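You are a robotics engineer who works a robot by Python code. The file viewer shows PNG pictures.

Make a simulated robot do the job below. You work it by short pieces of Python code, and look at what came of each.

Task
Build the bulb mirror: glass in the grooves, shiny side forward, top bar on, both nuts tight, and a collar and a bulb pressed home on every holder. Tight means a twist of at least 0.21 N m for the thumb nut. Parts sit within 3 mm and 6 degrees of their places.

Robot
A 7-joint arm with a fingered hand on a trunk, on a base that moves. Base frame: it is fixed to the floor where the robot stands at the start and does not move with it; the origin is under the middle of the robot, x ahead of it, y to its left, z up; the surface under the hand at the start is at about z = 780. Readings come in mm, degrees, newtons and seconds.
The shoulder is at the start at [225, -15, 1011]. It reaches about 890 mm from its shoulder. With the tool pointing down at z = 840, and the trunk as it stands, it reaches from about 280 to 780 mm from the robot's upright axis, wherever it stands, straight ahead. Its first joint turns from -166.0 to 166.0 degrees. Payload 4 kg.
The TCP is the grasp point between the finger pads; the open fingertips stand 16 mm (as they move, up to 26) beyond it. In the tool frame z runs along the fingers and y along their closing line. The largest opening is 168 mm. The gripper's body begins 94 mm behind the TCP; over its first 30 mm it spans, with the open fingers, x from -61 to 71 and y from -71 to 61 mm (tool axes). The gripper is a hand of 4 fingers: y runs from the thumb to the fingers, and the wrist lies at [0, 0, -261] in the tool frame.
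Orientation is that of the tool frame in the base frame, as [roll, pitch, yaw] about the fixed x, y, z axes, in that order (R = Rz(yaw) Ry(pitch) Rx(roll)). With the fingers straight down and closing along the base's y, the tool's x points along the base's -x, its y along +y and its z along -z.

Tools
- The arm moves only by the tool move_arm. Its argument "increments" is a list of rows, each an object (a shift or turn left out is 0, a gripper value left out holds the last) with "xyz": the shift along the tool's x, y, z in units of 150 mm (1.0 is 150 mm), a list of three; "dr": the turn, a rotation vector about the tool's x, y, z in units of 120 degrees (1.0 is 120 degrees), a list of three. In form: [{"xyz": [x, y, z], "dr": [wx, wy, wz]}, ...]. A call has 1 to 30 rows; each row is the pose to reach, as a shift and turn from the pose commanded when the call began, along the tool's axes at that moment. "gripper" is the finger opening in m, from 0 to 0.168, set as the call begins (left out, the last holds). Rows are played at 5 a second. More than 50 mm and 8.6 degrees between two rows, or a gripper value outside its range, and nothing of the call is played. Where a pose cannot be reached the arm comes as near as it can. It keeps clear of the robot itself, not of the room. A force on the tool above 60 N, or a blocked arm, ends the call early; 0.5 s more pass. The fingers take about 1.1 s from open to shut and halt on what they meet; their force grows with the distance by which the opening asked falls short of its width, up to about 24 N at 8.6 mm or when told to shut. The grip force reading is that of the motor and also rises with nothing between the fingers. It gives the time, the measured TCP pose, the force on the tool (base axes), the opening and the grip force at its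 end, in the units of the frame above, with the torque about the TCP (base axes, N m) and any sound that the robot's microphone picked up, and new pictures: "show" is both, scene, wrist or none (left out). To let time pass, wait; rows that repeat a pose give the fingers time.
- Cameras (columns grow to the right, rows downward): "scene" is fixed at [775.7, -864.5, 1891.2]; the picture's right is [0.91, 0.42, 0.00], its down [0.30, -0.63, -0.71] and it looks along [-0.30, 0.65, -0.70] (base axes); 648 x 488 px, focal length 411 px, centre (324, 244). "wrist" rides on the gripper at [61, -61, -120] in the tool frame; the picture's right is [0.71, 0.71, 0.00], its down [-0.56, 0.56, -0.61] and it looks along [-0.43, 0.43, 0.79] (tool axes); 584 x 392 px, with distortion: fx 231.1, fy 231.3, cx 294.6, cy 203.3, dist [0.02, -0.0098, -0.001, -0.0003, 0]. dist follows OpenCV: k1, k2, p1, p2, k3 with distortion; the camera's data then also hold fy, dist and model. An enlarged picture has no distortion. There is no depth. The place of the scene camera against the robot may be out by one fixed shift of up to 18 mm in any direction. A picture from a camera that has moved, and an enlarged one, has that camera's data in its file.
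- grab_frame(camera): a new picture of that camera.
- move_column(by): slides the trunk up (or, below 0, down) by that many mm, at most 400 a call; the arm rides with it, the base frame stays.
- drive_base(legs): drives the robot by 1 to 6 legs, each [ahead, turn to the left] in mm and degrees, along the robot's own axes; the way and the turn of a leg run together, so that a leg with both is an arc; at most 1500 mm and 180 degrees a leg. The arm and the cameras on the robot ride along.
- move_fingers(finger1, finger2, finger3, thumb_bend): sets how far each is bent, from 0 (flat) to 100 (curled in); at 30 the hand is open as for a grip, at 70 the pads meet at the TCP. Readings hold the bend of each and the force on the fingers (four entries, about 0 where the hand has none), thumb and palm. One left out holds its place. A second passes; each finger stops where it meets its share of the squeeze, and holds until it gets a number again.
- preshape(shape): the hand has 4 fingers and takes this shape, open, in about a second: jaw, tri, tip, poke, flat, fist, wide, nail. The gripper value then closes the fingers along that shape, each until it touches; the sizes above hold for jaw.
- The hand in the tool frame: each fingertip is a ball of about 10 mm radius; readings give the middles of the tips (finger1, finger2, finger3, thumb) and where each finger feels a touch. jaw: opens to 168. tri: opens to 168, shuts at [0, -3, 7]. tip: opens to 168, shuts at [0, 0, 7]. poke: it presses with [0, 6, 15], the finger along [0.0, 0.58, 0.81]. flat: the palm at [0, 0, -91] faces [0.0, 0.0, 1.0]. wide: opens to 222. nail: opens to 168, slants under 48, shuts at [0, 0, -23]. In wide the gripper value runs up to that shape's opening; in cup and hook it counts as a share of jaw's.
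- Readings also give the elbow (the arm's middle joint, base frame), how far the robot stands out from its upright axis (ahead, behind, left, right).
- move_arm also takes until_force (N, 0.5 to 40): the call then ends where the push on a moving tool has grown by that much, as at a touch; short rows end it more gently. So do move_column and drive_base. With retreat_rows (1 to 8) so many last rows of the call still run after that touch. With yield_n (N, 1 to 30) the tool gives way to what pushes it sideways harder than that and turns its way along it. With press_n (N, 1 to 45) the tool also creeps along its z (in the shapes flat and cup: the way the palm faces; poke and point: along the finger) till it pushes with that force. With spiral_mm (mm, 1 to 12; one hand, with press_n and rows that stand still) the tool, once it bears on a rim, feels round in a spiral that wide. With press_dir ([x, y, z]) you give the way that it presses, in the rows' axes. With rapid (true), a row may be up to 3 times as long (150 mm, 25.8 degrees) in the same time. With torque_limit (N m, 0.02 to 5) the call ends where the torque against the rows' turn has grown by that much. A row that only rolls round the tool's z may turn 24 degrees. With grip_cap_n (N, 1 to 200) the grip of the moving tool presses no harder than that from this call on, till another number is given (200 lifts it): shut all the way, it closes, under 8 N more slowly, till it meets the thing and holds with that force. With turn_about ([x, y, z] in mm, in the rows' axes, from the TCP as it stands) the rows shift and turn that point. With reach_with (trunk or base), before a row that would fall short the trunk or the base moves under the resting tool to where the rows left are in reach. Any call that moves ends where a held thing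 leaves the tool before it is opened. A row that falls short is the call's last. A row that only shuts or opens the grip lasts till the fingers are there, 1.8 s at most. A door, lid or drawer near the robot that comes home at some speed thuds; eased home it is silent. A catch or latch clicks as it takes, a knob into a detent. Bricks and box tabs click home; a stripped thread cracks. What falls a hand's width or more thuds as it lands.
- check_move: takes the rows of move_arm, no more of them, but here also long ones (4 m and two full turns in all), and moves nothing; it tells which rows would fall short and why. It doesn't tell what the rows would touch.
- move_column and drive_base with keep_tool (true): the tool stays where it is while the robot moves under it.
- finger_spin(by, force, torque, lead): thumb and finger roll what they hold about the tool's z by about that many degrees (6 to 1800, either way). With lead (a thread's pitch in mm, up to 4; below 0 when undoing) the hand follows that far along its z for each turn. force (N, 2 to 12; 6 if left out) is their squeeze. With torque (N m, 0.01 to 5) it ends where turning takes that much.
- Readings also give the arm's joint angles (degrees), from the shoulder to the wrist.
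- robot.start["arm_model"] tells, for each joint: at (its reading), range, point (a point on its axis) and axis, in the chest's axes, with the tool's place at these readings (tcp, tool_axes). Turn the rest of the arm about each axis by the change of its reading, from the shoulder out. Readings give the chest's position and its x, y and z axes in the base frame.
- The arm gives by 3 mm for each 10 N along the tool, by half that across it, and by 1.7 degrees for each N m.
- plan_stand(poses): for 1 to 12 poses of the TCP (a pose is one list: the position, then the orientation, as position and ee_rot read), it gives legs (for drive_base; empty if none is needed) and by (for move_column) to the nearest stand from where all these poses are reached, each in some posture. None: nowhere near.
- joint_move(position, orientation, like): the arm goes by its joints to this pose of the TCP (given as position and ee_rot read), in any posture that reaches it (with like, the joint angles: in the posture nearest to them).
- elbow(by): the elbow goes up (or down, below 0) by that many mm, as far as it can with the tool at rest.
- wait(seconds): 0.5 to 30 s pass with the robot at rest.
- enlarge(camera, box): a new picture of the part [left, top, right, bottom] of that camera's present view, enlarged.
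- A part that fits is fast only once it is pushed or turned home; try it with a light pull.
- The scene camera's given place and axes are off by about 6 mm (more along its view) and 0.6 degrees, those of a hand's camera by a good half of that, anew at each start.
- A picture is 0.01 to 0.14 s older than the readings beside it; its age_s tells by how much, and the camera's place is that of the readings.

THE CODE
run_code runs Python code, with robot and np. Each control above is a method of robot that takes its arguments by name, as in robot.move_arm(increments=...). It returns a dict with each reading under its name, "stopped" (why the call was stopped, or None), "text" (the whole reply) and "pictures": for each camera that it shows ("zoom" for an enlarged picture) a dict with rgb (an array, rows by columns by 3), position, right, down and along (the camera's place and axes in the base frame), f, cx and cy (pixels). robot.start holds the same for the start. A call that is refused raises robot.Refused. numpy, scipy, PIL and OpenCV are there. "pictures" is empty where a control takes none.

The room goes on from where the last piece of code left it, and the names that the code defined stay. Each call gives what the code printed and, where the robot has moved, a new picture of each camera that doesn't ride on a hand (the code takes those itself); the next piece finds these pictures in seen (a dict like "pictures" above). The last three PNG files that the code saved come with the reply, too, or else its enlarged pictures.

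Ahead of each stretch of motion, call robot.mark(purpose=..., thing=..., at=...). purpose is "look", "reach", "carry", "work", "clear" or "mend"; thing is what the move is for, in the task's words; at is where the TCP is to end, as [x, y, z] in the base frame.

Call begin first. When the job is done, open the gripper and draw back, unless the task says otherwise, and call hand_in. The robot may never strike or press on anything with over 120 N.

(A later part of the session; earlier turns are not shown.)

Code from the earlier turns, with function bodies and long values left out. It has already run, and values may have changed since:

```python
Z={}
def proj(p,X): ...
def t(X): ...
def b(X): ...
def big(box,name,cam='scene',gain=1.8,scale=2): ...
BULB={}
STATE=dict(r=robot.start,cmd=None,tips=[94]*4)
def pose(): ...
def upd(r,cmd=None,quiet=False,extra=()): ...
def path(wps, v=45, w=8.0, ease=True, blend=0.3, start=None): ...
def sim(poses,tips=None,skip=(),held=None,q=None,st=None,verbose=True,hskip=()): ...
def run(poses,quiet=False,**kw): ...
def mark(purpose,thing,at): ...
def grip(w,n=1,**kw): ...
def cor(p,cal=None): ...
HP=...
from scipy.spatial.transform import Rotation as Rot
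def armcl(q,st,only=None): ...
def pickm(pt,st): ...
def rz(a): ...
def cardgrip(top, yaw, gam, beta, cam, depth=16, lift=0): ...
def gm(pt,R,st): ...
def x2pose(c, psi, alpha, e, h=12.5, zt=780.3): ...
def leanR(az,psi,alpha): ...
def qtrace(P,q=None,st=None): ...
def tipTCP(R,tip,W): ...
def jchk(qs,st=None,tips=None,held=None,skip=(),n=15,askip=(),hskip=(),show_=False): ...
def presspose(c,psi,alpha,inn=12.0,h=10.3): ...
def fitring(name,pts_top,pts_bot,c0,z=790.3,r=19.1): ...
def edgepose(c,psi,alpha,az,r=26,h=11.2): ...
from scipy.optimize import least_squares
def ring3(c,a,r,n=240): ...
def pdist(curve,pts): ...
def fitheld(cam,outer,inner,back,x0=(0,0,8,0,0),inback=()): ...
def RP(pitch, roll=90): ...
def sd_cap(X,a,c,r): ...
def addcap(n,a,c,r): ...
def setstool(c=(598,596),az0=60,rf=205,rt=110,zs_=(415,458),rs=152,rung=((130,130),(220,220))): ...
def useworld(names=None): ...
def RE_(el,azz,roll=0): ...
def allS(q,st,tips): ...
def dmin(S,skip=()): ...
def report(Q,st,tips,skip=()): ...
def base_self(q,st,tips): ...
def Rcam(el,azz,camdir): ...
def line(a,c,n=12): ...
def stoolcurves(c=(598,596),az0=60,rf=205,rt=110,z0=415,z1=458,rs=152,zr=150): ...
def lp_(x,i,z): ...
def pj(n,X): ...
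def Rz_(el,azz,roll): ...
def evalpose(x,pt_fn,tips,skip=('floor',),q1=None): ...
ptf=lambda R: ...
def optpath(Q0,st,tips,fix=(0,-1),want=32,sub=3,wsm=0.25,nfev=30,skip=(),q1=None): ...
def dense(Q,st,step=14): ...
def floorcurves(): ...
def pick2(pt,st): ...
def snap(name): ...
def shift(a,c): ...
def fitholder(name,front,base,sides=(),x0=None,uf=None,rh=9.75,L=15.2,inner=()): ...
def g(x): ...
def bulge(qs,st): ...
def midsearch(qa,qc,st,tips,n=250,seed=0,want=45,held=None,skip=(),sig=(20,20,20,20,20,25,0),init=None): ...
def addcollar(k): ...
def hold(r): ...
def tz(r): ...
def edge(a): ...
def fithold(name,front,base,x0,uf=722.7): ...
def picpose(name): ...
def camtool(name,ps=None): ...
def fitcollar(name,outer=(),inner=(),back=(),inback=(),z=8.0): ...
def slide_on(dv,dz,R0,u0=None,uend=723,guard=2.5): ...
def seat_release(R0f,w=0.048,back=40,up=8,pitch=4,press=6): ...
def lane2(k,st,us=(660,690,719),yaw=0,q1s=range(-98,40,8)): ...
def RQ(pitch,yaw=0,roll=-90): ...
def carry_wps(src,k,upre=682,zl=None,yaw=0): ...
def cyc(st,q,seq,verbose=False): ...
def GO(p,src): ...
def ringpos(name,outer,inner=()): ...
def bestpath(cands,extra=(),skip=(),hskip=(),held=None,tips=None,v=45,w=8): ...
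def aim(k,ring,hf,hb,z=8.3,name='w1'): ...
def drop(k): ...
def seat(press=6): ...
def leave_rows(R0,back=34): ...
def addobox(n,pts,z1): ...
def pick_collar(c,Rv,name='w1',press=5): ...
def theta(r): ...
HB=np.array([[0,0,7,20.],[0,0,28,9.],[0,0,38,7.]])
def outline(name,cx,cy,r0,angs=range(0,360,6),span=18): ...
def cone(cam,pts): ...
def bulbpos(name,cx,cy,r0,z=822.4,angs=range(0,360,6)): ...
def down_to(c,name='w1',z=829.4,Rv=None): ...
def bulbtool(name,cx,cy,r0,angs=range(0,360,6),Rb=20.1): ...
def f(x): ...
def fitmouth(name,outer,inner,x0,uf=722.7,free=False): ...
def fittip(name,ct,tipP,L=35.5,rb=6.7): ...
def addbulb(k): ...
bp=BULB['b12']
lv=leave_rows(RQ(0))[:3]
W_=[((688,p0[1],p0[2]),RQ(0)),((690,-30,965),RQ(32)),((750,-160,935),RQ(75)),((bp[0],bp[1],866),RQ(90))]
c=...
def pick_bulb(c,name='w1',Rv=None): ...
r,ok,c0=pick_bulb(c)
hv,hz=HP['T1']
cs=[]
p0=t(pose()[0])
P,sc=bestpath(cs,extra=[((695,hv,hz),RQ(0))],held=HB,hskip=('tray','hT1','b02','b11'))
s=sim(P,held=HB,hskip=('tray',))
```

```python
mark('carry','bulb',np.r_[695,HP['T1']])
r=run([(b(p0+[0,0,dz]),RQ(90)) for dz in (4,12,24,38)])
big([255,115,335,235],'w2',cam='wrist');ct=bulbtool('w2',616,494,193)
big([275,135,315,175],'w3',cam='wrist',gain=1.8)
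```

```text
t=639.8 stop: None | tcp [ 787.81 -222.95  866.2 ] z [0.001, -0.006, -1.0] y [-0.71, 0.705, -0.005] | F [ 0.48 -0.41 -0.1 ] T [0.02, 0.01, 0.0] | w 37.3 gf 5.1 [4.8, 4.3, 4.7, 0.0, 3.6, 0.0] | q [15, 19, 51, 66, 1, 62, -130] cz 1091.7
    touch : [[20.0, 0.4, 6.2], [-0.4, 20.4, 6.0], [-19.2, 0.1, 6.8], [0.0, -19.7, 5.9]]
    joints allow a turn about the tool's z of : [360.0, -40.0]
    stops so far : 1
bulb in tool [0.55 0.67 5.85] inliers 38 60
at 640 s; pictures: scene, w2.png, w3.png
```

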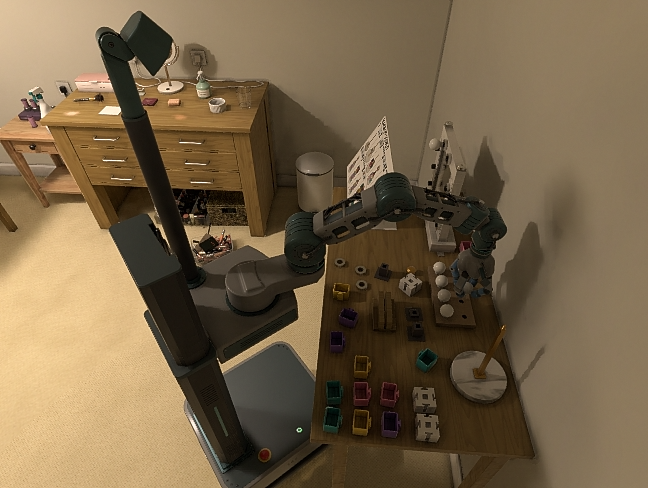

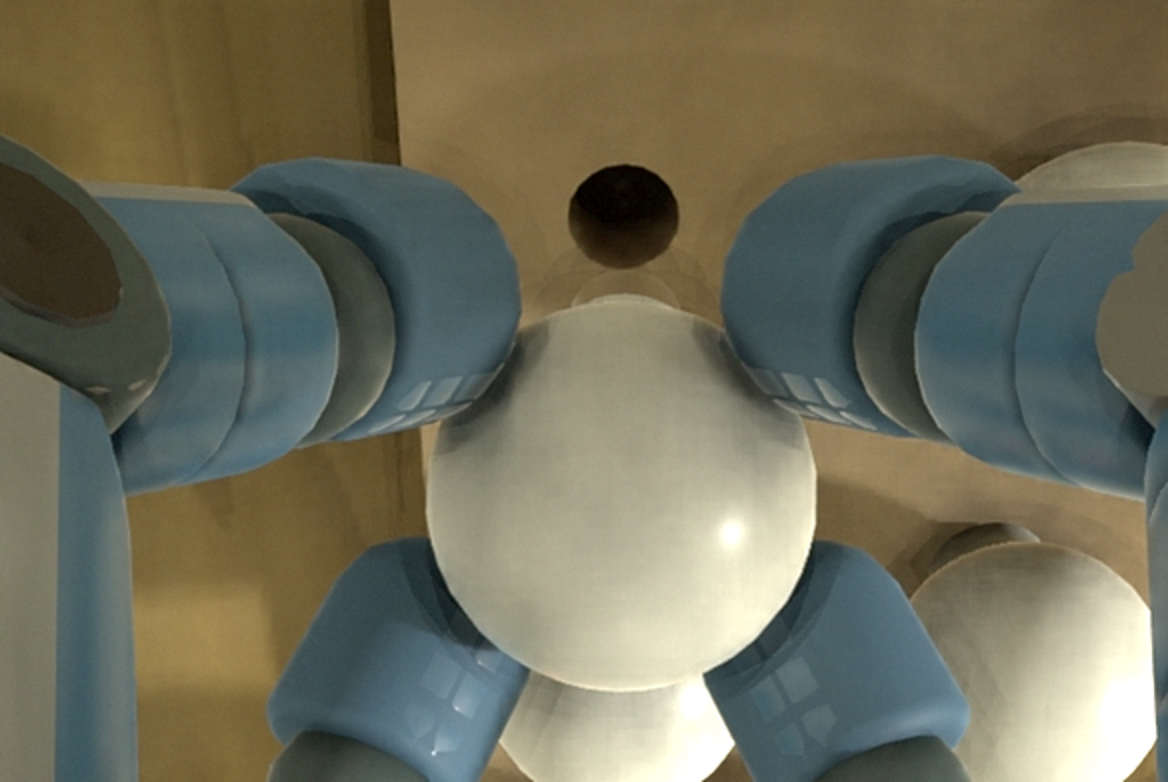

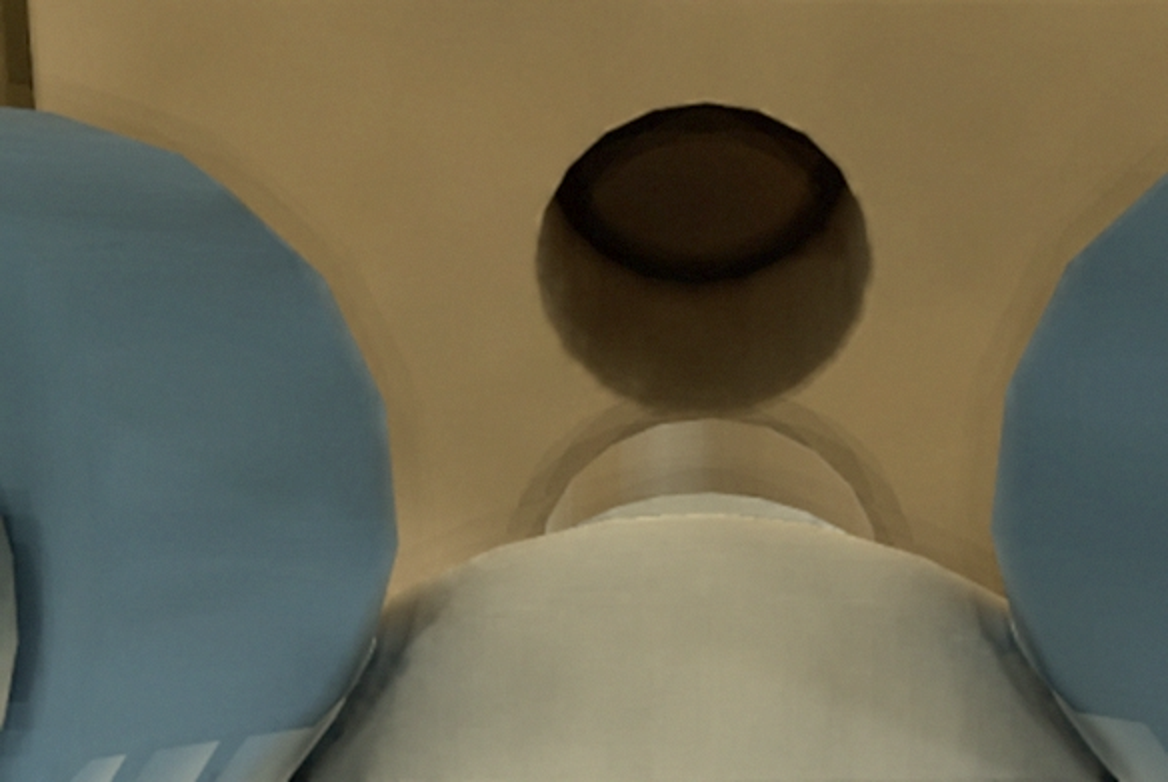

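```python
tp=[(710,420),(630,437),(572,480),(545,530),(790,440),(848,483),(876,538)]
tip,an,res=fittip('w3',ct,tp,L=37.3,rb=6.8);print(tip,an,res)
def aligned(ct,tip,R0=None):
    R0=RQ(0) if R0 is None else R0
    a=(tip-ct)/np.linalg.norm(tip-ct);ax=np.cross(a,[0,0,1.]);n=np.linalg.norm(ax)
    return R0@(Rot.from_rotvec(ax/n*np.arcsin(n)).as_matrix() if n>1e-6 else np.eye(3))
def tcp_for(tipT,tip,Rf): return np.array(tipT,float)-t(Rf@tip)
Rf=aligned(ct,tip);pre=tcp_for((725.5-10,134.0,1103.3),tip,Rf);print(pre)
cs=[]
for w1 in [((775,-205,915),RQ(86))]:
  for w2 in [((680,-90,1020),RQ(55)),((690,-110,1030),RQ(55)),((670,-70,1040),RQ(45))]:
    for w3 in [((650,40,1105),RQ(20)),((650,50,1115),RQ(16)),((655,60,1112),RQ(12))]:
      for w4 in [(pre+[-14,-6,2],Rf)]:
        cs.append([w1,w2,w3,w4,(pre,Rf)])
P,sc=bestpath(cs,extra=[(pre+[22,0,0],Rf)],held=HB,hskip=('tray','hT1'))
s=sim(P,held=HB,hskip=('tray',))
```

```text
[ 1.83  1.16 43.13] [2.  0.8] [ 1.2  0.5 -1.6 -2.8  2.2 -1.4 -3.5]
[ 672.32  133.83 1103.97]
4.0 15 (11, 11, (7.8, 'card', 18, 14), (54.8, 'card', 23, 14), [-39, 19, 46, 92, 70, -24, -91])
4.0 15 (11, 11, (7.8, 'card', 18, 14), (54.8, 'card', 23, 14), [-39, 19, 46, 92, 70, -24, -91])
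4.0 15 (11, 11, (7.8, 'card', 18, 14), (54.8, 'card', 23, 14), [-39, 20, 46, 92, 69, -24, -91])
sim rows 15 err 0.0002 margin 11 arm (54.8, 'card', 23, 14) hand (7.8, 'card', 18, 14) held (5.0, 'hT1', 2, 14) q [-42, 20, 45, 96, 72, -23, -88]
at 640 s; pictures: none, as the robot has not moved
```

```python
Rf=aligned(ct,ct+(tip-ct)*[0.5,0.5,1]);pre=tcp_for((725.5-10,134.0,1103.6),tip,Rf);print(pre)
P=path([((775,-205,915),RQ(86)),((680,-90,1020),RQ(55)),((650,45,1112),RQ(17)),(pre+[-14,-6,3],Rf),(pre,Rf)])
s=sim(P,held=HB,hskip=('tray',))
def look2(tipz=44):
    big([275,135,315,175],'w3',cam='wrist',gain=1.6);p_,R_=picpose('w3');print('tcp',t(p_))
    xy=proj(cor(seen['scene']),p_+R_@[0,0,tipz]);big([int(xy[0])-16,int(xy[1])-12,int(xy[0])+16,int(xy[1])+12],'s1',gain=1.9)
if s['hand'][0]>7:
    r=run(P);look2()
```

```text
[ 672.34  134.15 1104.99]
sim rows 15 err 0.0002 margin 12 arm (57.3, 'card', 23, 14) hand (10.7, 'card', 18, 14) held (5.0, 'hT1', 2, 14) q [-42, 20, 44, 95, 71, -22, -89]
t=643.1 stop: None | tcp [ 674.15  131.36 1107.1 ] z [1.0, 0.003, 0.016] y [0.009, 0.71, -0.704] | F [0.61 0.19 0.  ] T [0.02, 0.03, -0.01] | w 36.7 gf 6.9 [6.2, 5.8, 5.8, 0.0, 5.6, 0.0] | q [-42, 21, 44, 95, 71, -22, -90] cz 1091.8
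    touch : [[20.3, -0.1, 5.7], [-0.2, 20.1, 6.3], [-20.4, 0.3, 5.9], [0.0, -20.5, 6.1]]
    joints allow a turn about the tool's z of : [290.0, -80.0]
    stops so far : 1
tcp [ 674.23  130.25 1107.71]
at 643 s; pictures: scene, w3.png, s1.png
```

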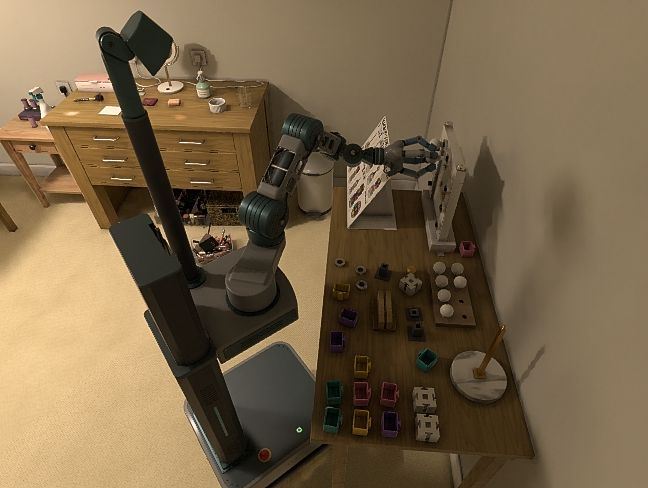

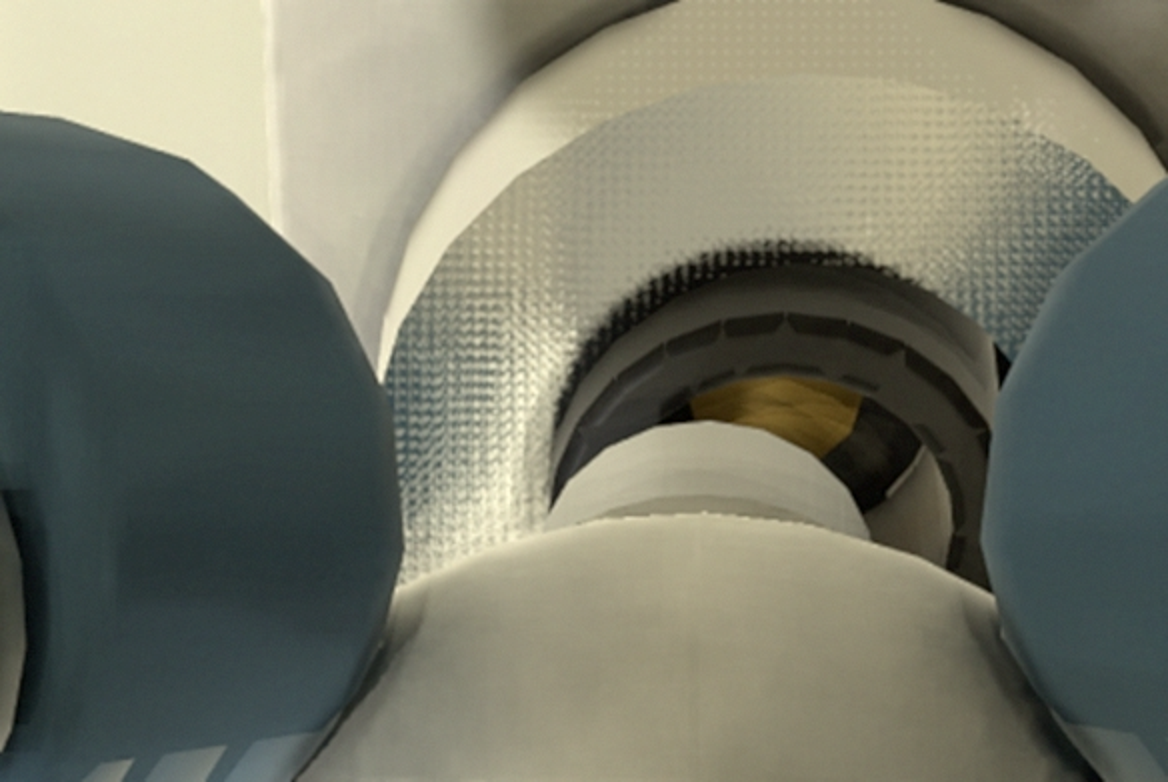

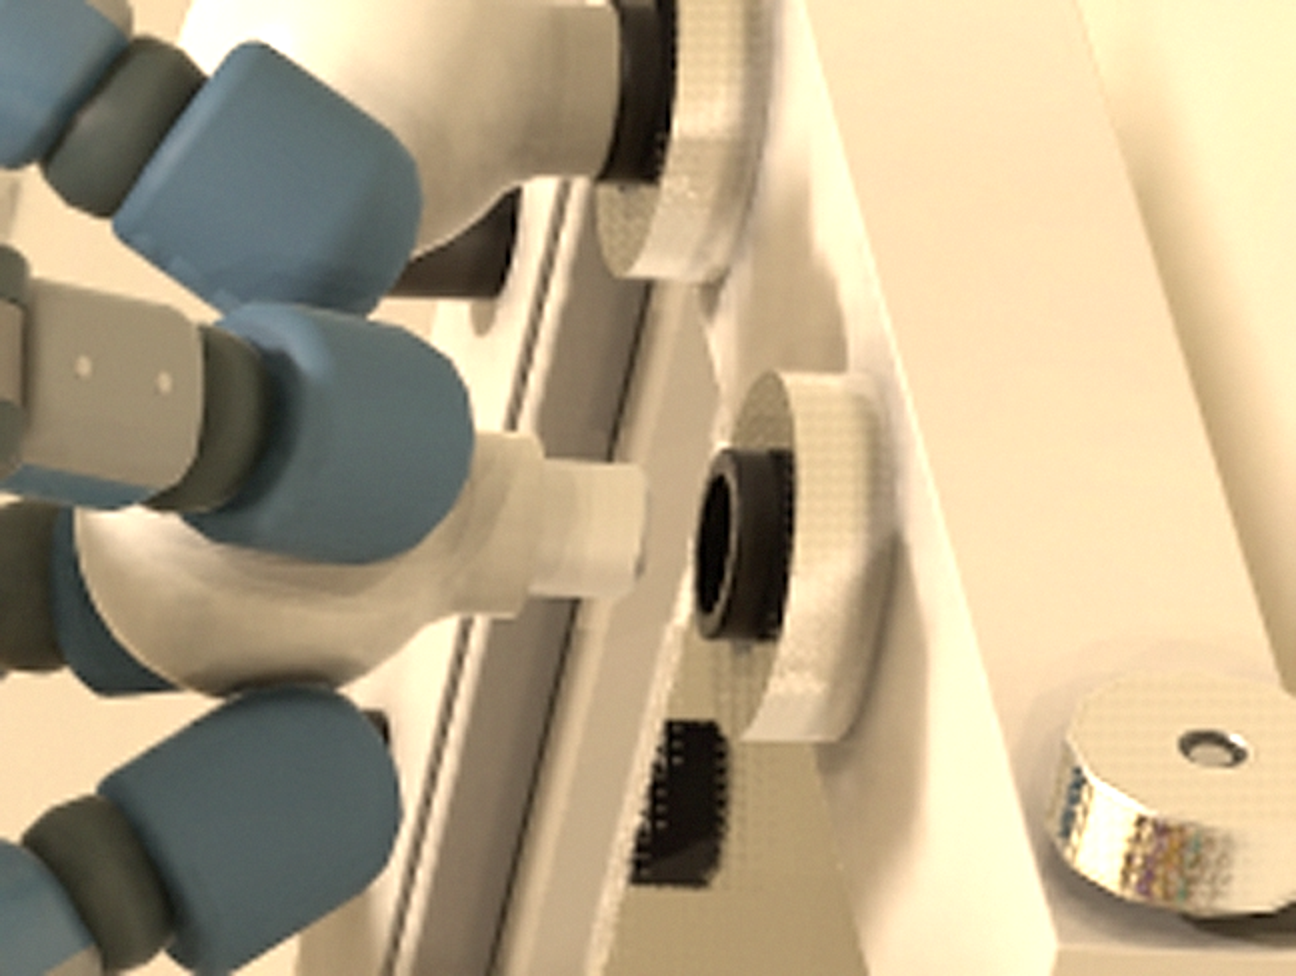

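```python
def offset(ct,tp,mo,mi,stip=None,smouth=None,gap=None,L=37.3):
    tip,an,res=fittip('w3',ct,tp,L=L,rb=6.8);p_,R_=picpose('w3');T=t(p_+R_@tip);cw=cor(Z['w3']);cs=cor(Z['s1'])
    def f(d):
        M=T+d;o=[]
        if len(mo):o+=list(np.array(pdist(proj(cw,b(ring3(M+[0.5,0,0],(1,0,0),9.8))),mo))/24/np.sqrt(len(mo)))
        if len(mi):o+=list(np.array(pdist(proj(cw,b(ring3(M+[0.5,0,0],(1,0,0),7.25))),mi))/24/np.sqrt(len(mi)))
        if stip is not None:o+=list((proj(cs,b(M))-proj(cs,b(T))-(np.array(smouth)-stip))/10*0.8)
        if gap is not None:o+=[(d[0]-gap)*0.5]
        return o
    s=least_squares(f,[8,0,0]);print('tilt',an,'tip',T,'d',s.x,'mouth',T+s.x,'res',np.round(s.fun,2));return s.x
tp=[(710,420),(630,437),(572,480),(547,525),(790,440),(848,483),(871,535)]
d=offset(ct,tp,[(785,313),(665,345),(580,425),(905,350),(980,420)],[(785,376),(700,395),(870,397),(930,450),(953,530)],(629,529.5),(717,543.5))
```

```text
tilt [1.9 0.7] tip [ 717.39  129.9  1106.32] d [10.18  3.59 -3.35] mouth [ 727.57  133.49 1102.97] res [-0.05 -0.05 -0.08  0.08  0.07  0.08  0.03  0.09  0.04 -0.02 -0.04 -0.16]
at 643 s; pictures: none, as the robot has not moved
```

```python
def close_in(d,Rf,left=3.0):
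    p0=t(pose()[0]);tg=p0+d-[left,0,0]
    return run([(b(p0+(tg-p0)*[f1,f2,f2]),Rf) for f1,f2 in ((0.35,0.6),(0.75,1),(1,1))],until_force=3)
r=close_in(d,Rf);look2()
```

```text
t=644.5 stop: None | tcp [ 681.19  135.58 1103.1 ] z [1.0, 0.014, 0.016] y [0.002, 0.71, -0.704] | F [-0.83 -0.21 -0.7 ] T [-0.03, 0.01, -0.02] | w 36.7 gf 6.9 [6.3, 5.8, 5.7, 0.0, 5.6, 0.0] | q [-42, 21, 45, 94, 70, -22, -90] cz 1091.8
    touch : [[20.0, -0.4, 6.3], [0.3, 19.9, 5.5], [-19.8, -0.1, 5.9], [0.6, -18.8, 5.9]]
    joints allow a turn about the tool's z of : [290.0, -80.0]
    stops so far : 1
tcp [ 680.62  135.76 1104.21]
at 645 s; pictures: scene, w3.png, s1.png
```

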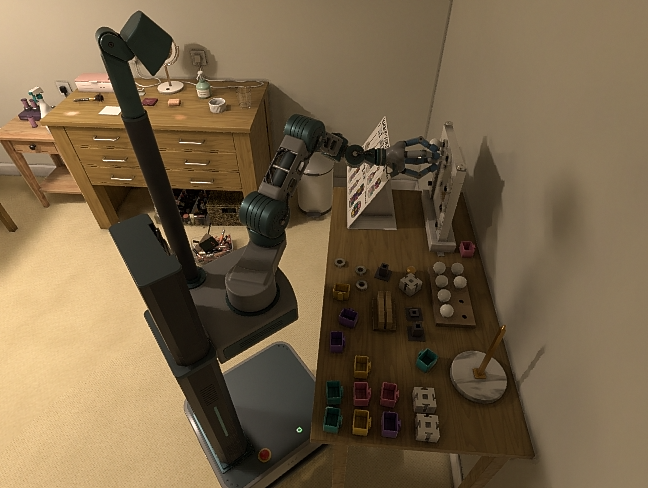

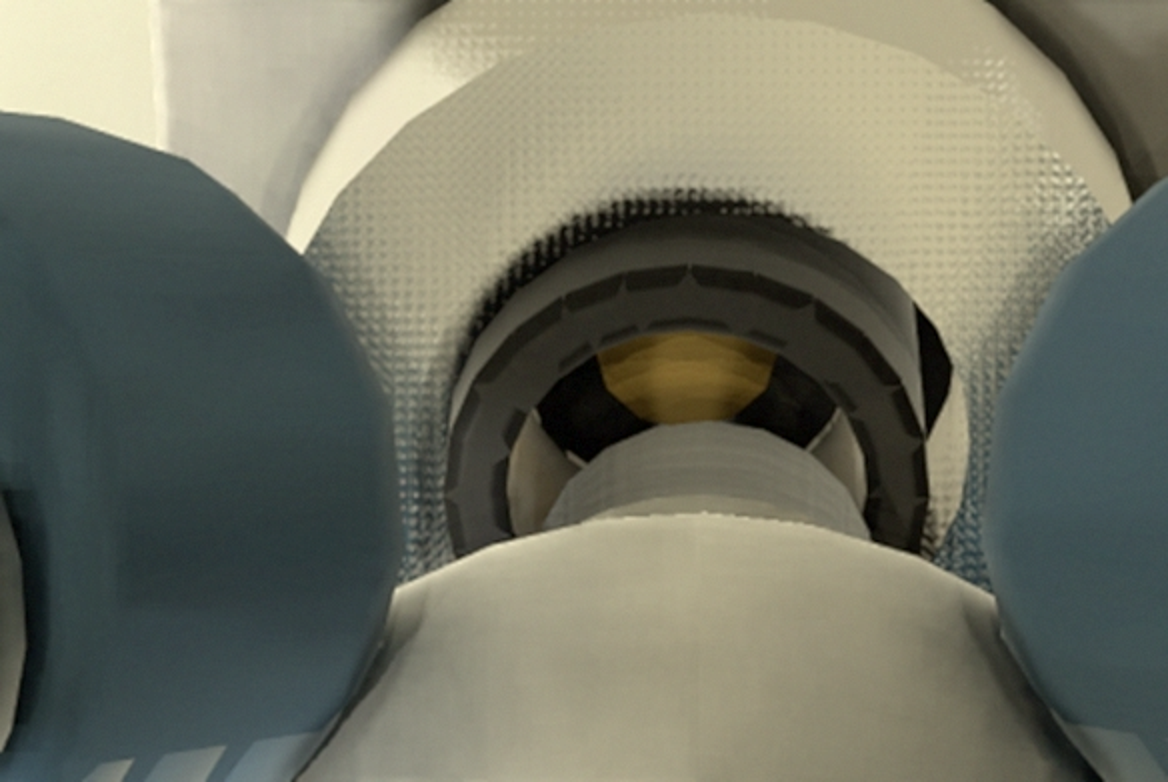

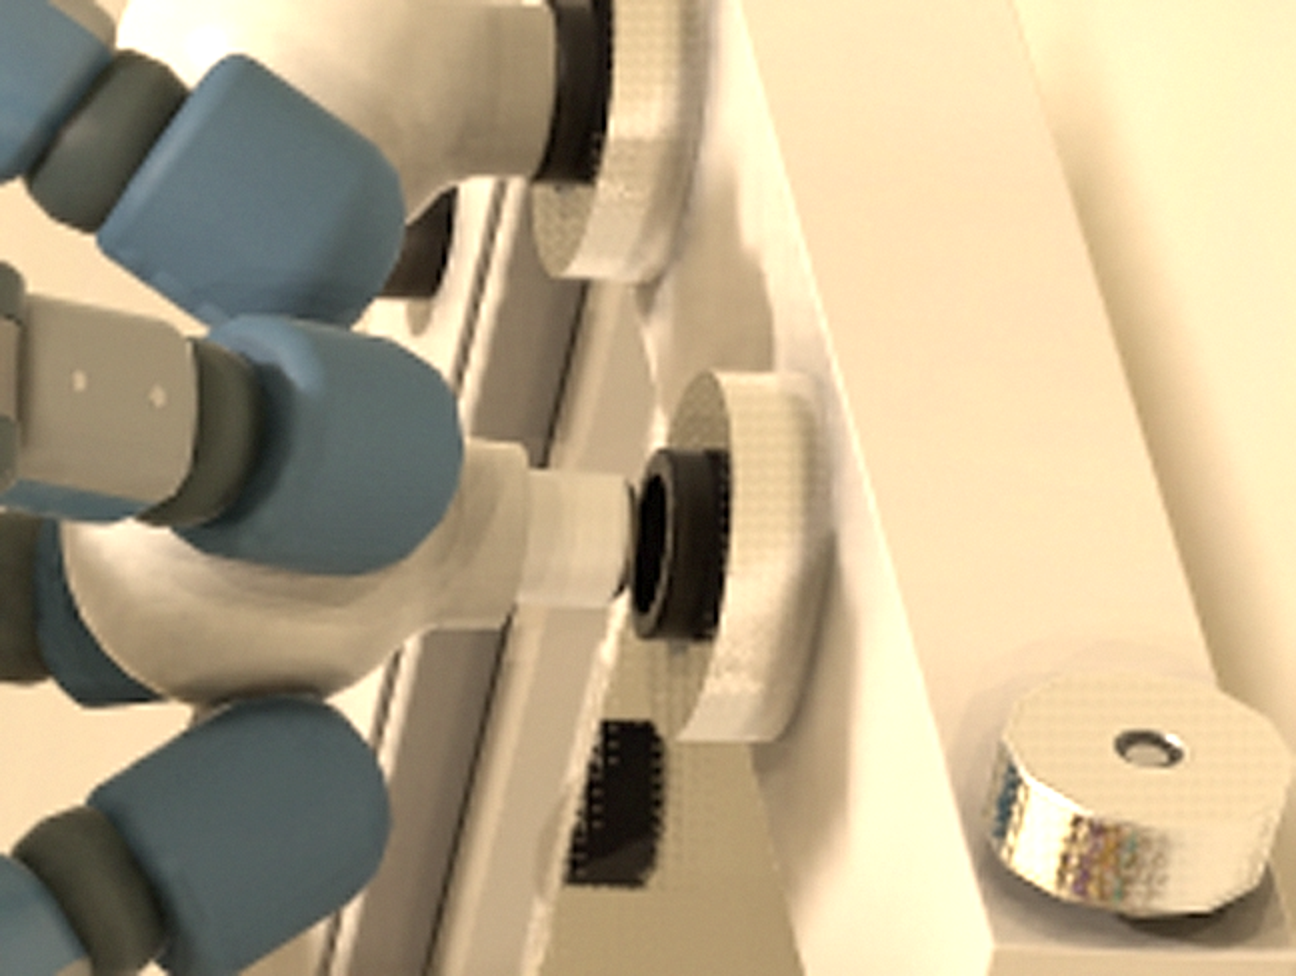

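```python
d=offset(ct,tp,[(688,264),(565,296),(478,375),(446,495),(812,300),(897,380),(929,500)],[(688,330),(600,353),(535,412),(508,490),(775,353),(838,412),(866,490)],(614,538),(654,543.5))
def ease_in(d,Rf,depth=13.0):
    p0=t(pose()[0]);tg=p0+[0,d[1],d[2]];mark('work','bulb',tg+[d[0]+11,0,0])
    us=[max(d[0]-2.5,0),max(d[0]-1,0.5)]+list(d[0]+np.arange(1,depth+0.1,2.0))
    return run([(b(tg+[du,0,0]),Rf) for du in us],until_force=4)
r=ease_in(d,Rf);print(r.get('heard'));look2()
```

```text
tilt [1.9 0.7] tip [ 723.78  135.89 1102.79] d [ 3.68 -1.58  0.79] mouth [ 727.46  134.31 1103.58] res [-0.04 -0.04 -0.07 -0.11  0.04  0.03 -0.06  0.07  0.07  0.03 -0.09  0.11  0.11 -0.03 -0.05 -0.2 ]
t=647.1 stop: stopped in row 9: the force on the tool changed by as much as was asked; the commanded pose now lies on the row's line, as far along as the tool got | tcp [ 694.01  134.29 1103.6 ] z [1.0, 0.007, 0.016] y [0.007, 0.704, -0.711] | F [-1.97  0.45  0.4 ] T [0.01, -0.01, 0.04] | w 37.1 gf 5.7 [5.6, 5.2, 5.5, 0.1, 4.9, 0.0] | q [-40, 20, 46, 91, 69, -23, -92] cz 1091.8
    touch : [[20.4, 0.4, 5.9], [-0.2, 18.9, 5.6], [-20.8, 0.0, 6.0], [-0.4, -20.4, 4.9]]
    joints allow a turn about the tool's z of : [290.0, -80.0]
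    heard : snap
    stops so far : 1
    stopped in row 9 : the force on the tool changed by as much as was asked; the commanded pose now lies on the row's line, as far along as the tool got
snap
tcp [ 694.69  134.67 1103.72]
at 647 s; pictures: scene, w3.png, s1.png
```

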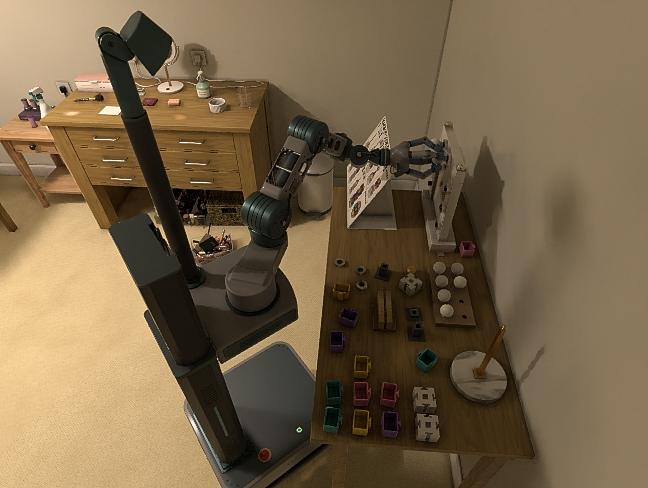

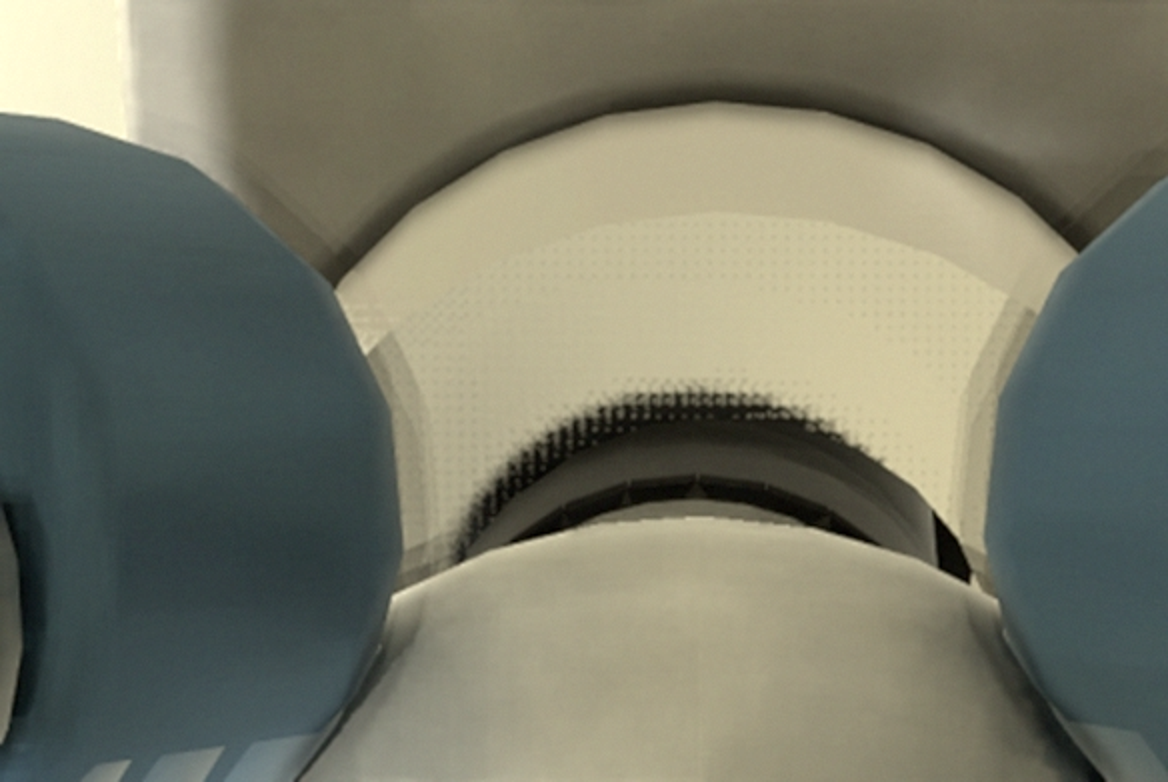

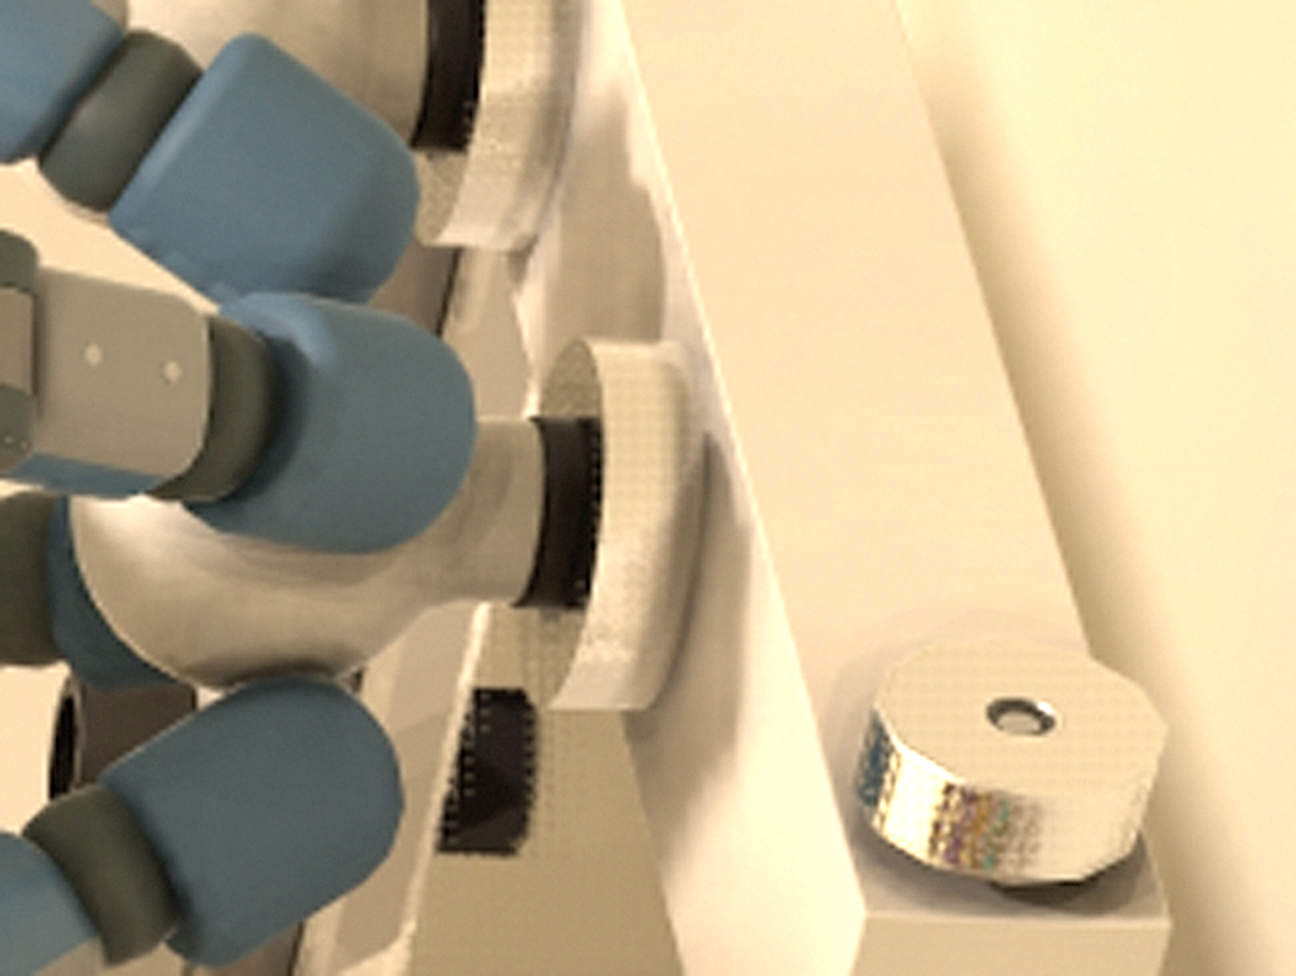

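```python
addbulb('T1');STATE['tips']=[35]*4
def go_bulb(key,via,k,hs=()):
    p0=t(pose()[0]);R0=pose()[1];bp=BULB[key];STATE['tips']=[35]*4
    lv=[(b(p0+[du,0,0]),R0) for du in (-1.5,-4,-14)]
    W_=via(p0)+[((bp[0],bp[1],884),RQ(90)),((bp[0],bp[1],866),RQ(90))]
    P=path(W_,start=lv[-1]);s=sim(lv+P,hskip=('B'+k,)+hs);s2=sim(P[2:],q=qtrace(lv+P[:2])[0][-1]);s3=sim(lv+P[:2])
    if not(s['hand'][0]>6 and s['arm'][0]>6 and s2['hand'][0]>6 and s3['hand'][0]>2.5 and s['err']<0.002): print('NOT RUN');return None
    mark('clear','bulb',np.r_[660,p0[1],p0[2]])
    r=run(lv+P[:2],gripper=0.052,quiet=True)
    if r['stopped'] or r.get('heard'): print(r['stopped'],r.get('heard'));return None
    mark('reach','bulb',np.r_[bp[:2],829])
    r=run(P[2:])
    big([220,90,380,250],'w1',cam='wrist');print(t(picpose('w1')[0]))
    xy=proj(cor(Z['w1']),b(bp));return bulbpos('w1',xy[0],xy[1],125)
c=go_bulb('b11',lambda p0:[((660,p0[1]-2,p0[2]+4),RQ(2)),((650,50,1112),RQ(17)),((690,-90,1020),RQ(58))],'T1')
```

```text
sim rows 17 err 0.0002 margin 14 arm (41.5, 'card', 23, 0) hand (10.7, 'card', 18, 2) held  q [11, 18, 54, 61, 0, 65, -124]
sim rows 12 err 0.0002 margin 28 arm (64.4, 'wall', 19, 11) hand (21.0, 'b11', 27, 11) held  q [11, 18, 54, 61, 0, 65, -124]
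sim rows 5 err 0.0000 margin 14 arm (41.5, 'card', 23, 0) hand (4.6, 'BT1', 27, 0) held  q [-43, 23, 30, 107, 63, -15, -94]
t=651.6 stop: None | tcp [ 780.66 -166.07  864.6 ] z [-0.001, 0.004, -1.0] y [-0.703, 0.711, 0.003] | F [-0.3   0.87  0.5 ] T [-0.03, 0.01, -0.02] | w 51.1 gf 0.0 [0.0, 0.0, 0.0, 0.0, 0.0, 0.0] | q [12, 17, 53, 64, 0, 63, -123] cz 1091.8
    joints allow a turn about the tool's z of : [300.0, -50.0]
    stops so far : 1
[ 780.69 -166.29  863.93]
by size [ 785.19 -165.18  823.13] by height [ 785.2  -164.77  822.4 ] inliers 53 60 R 20.09
at 652 s; pictures: scene, w1.png
```

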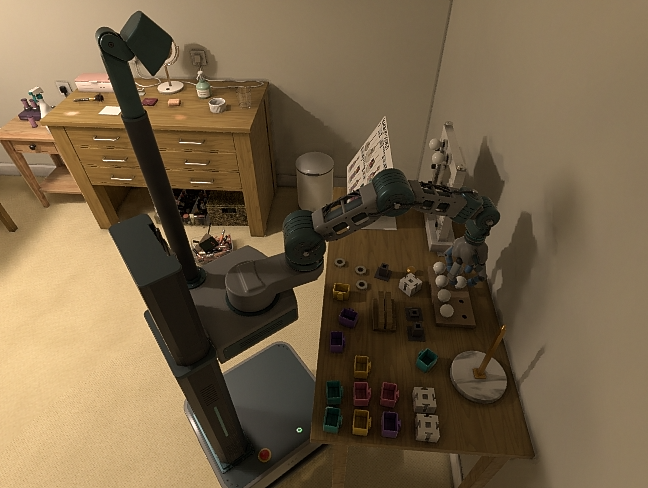

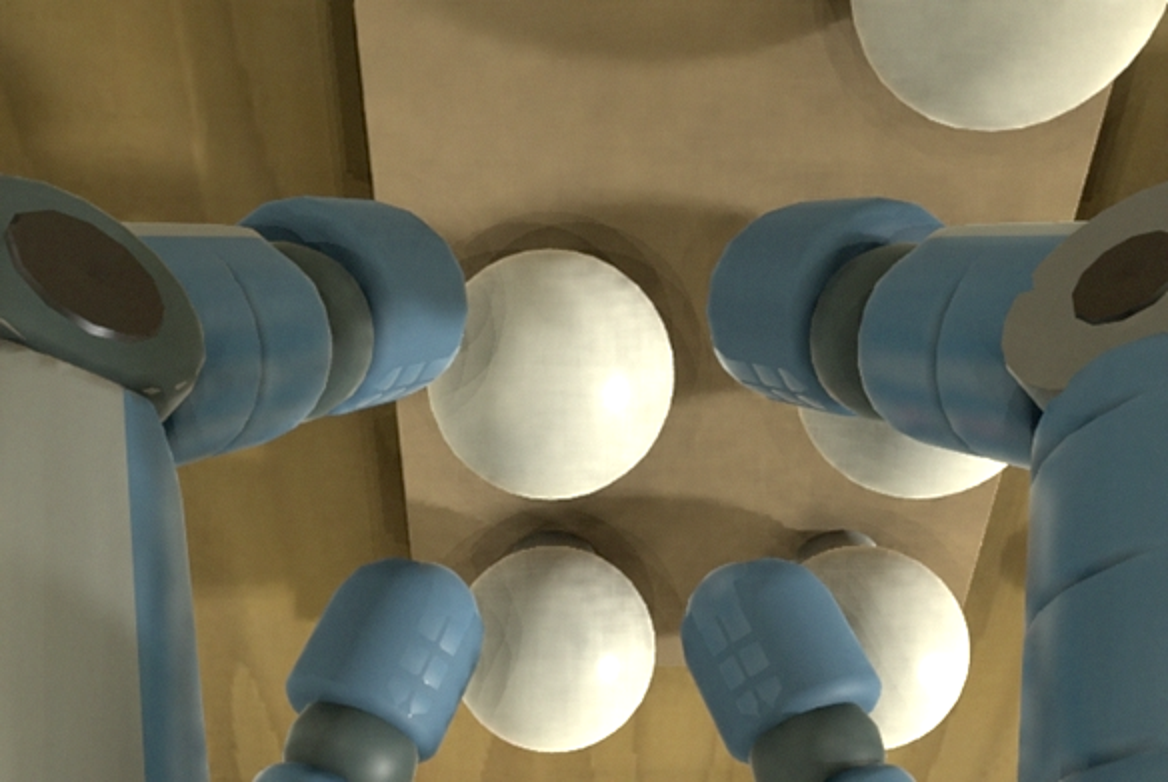

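```python
def lift_bulb(key,k,Rv=None):
    Rv=RQ(90) if Rv is None else Rv
    p0=t(pose()[0]);mark('carry','bulb',np.r_[695,HP[k]])
    r=run([(b(p0+[0,0,dz]),Rv) for dz in (4,12,24,38)]);drop(key)
    big([255,115,335,235],'w2',cam='wrist');ct=bulbtool('w2',616,494,193)
    big([275,135,315,175],'w3',cam='wrist',gain=1.8);return ct
r,ok,c0=pick_bulb(c-[1.2,0.3,0]);print(ok)
if ok: ct=lift_bulb('b11','R3')
```

```text
bulb in tool [-0.21 -1.83  7.94] inliers 60 60
t=655.0 stop: None | tcp [ 783.46 -162.23  830.1 ] z [-0.001, -0.006, -1.0] y [-0.703, 0.711, -0.003] | F [-0.76 -0.02  1.1 ] T [0.0, -0.02, -0.02] | w 35.5 gf 5.3 [4.8, 4.8, 4.0, 0.0, 5.7, 0.0] | q [13, 16, 58, 62, 1, 60, -123] cz 1091.8
    mean force : [0.16, -0.06, 0.3]
    touch : [[20.5, 0.3, 5.9], [0.5, 22.3, 6.0], [-20.3, -0.1, 6.7], [0.1, -17.2, 6.0]]
    joints allow a turn about the tool's z of : [300.0, -50.0]
    stops so far : 1
    fingertips [[27.2, 0.1, 5.9], [0.3, 29.5, 5.6], [-26.5, 0.9, 6.3], [0.1, -25.0, 6.4]]
True
t=656.3 stop: None | tcp [ 784.26 -162.11  868.  ] z [-0.0, 0.002, -1.0] y [-0.71, 0.705, 0.002] | F [ 0.12 -1.34 -0.7 ] T [-0.04, 0.01, -0.01] | w 34.4 gf 6.4 [5.5, 5.8, 5.1, 0.1, 7.2, 0.0] | q [13, 15, 53, 62, 0, 64, -123] cz 1091.8
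    touch : [[20.8, 0.3, 5.9], [0.2, 22.0, 7.1], [-20.3, -0.5, 6.2], [-0.4, -18.1, 5.8]]
    joints allow a turn about the tool's z of : [300.0, -50.0]
    stops so far : 1
bulb in tool [0.14 2.71 6.84] inliers 38 60
at 656 s; pictures: scene, w2.png, w3.png
```

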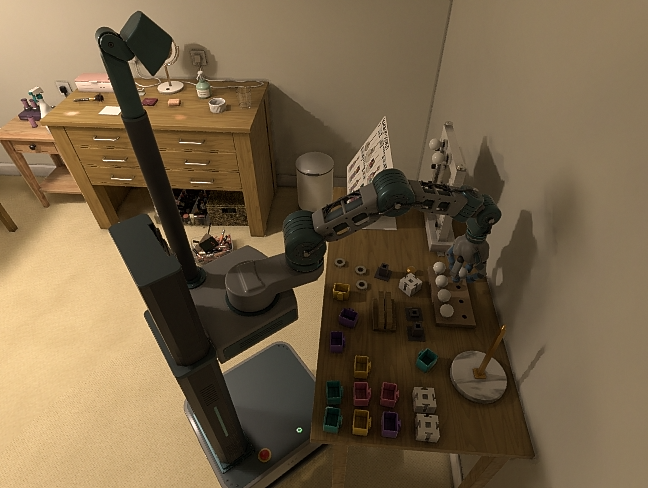

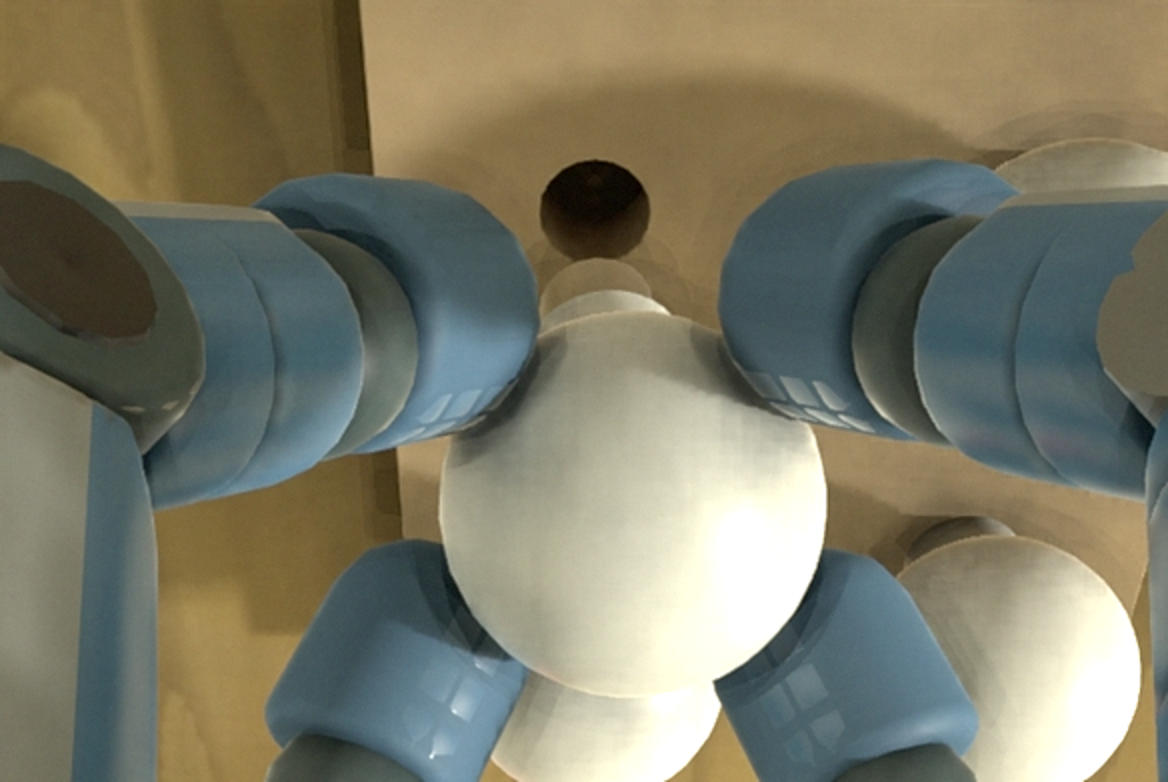

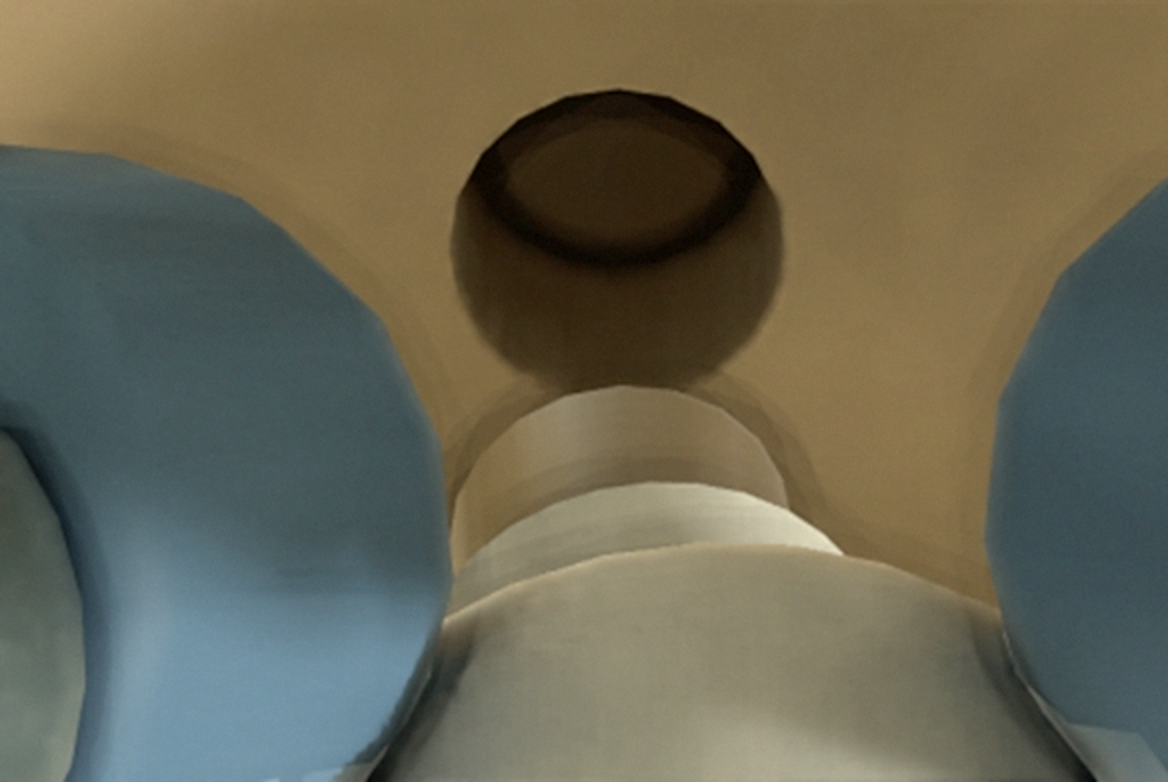

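```python
tp=[(625,385),(560,398),(505,428),(468,475),(451,535),(700,399),(755,437),(788,505)]
tip,an,res=fittip('w3',ct,tp,L=37.3,rb=6.8);print(tip,an,res)
Rf=aligned(ct,tip);pre=tcp_for((723.5-9,53.0,1040.0),tip,Rf);print(pre,t(Rf[:,2]))
cs=[]
for w1 in [((775,-155,915),RQ(86))]:
  for w2 in [((690,-70,990),RQ(55)),((700,-80,1000),RQ(55)),((680,-60,1000),RQ(45))]:
    for w3 in [((655,25,1040),RQ(14,4)),((655,15,1045),RQ(18,4))]:
        cs.append([w1,w2,w3,(pre+[-14,0,0],Rf),(pre,Rf)])
P,sc=bestpath(cs,extra=[(pre+[22,0,0],Rf)],held=HB,hskip=('tray','hR3'))
s=sim(P+[(b(pre+[20,0,0]),Rf)],hskip=('tray',))
```

```text
[ 0.3  -2.49 43.77] [ 0.2 -8.1] [ 0.6  0.6 -1.4 -0.6 -2.2  0.9 -0.1 -3.5]
[ 670.81   50.51 1042.65] [ 0.99  0.1  -0.1 ]
9.5 14 (17, 19, (32.9, 'card', 18, 13), (75.6, 'wall', 19, 0), [-37, 28, 37, 119, 61, -38, -81])
9.5 14 (16, 19, (32.9, 'card', 18, 13), (75.6, 'wall', 19, 0), [-37, 28, 37, 118, 61, -38, -81])
9.5 14 (17, 19, (32.9, 'card', 18, 13), (75.6, 'wall', 19, 0), [-38, 28, 37, 118, 61, -38, -81])
sim rows 15 err 0.0002 margin 17 arm (68.1, 'card', 23, 14) hand (19.5, 'kR3', 37, 14) held  q [-38, 28, 37, 119, 61, -38, -81]
at 656 s; pictures: none, as the robot has not moved
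```

```python
r=run(P+[P[-1]]);look2()
```

```text
t=659.7 stop: None | tcp [ 672.2    50.02 1042.4 ] z [0.99, 0.102, -0.098] y [-0.142, 0.703, -0.697] | F [-0.24  0.2  -0.9 ] T [0.01, 0.04, -0.03] | w 34.5 gf 7.0 [6.3, 7.4, 5.9, 0.0, 7.0, 0.1] | q [-42, 31, 36, 121, 63, -38, -79] cz 1091.6
    touch : [[20.1, 0.0, 5.6], [-0.1, 22.4, 5.3], [-20.5, 0.3, 6.3], [-0.3, -17.9, 6.5]]
    joints allow a turn about the tool's z of : [280.0, -100.0]
    stops so far : 1
tcp [ 670.1    47.46 1041.97]
at 660 s; pictures: scene, w3.png, s1.png
```

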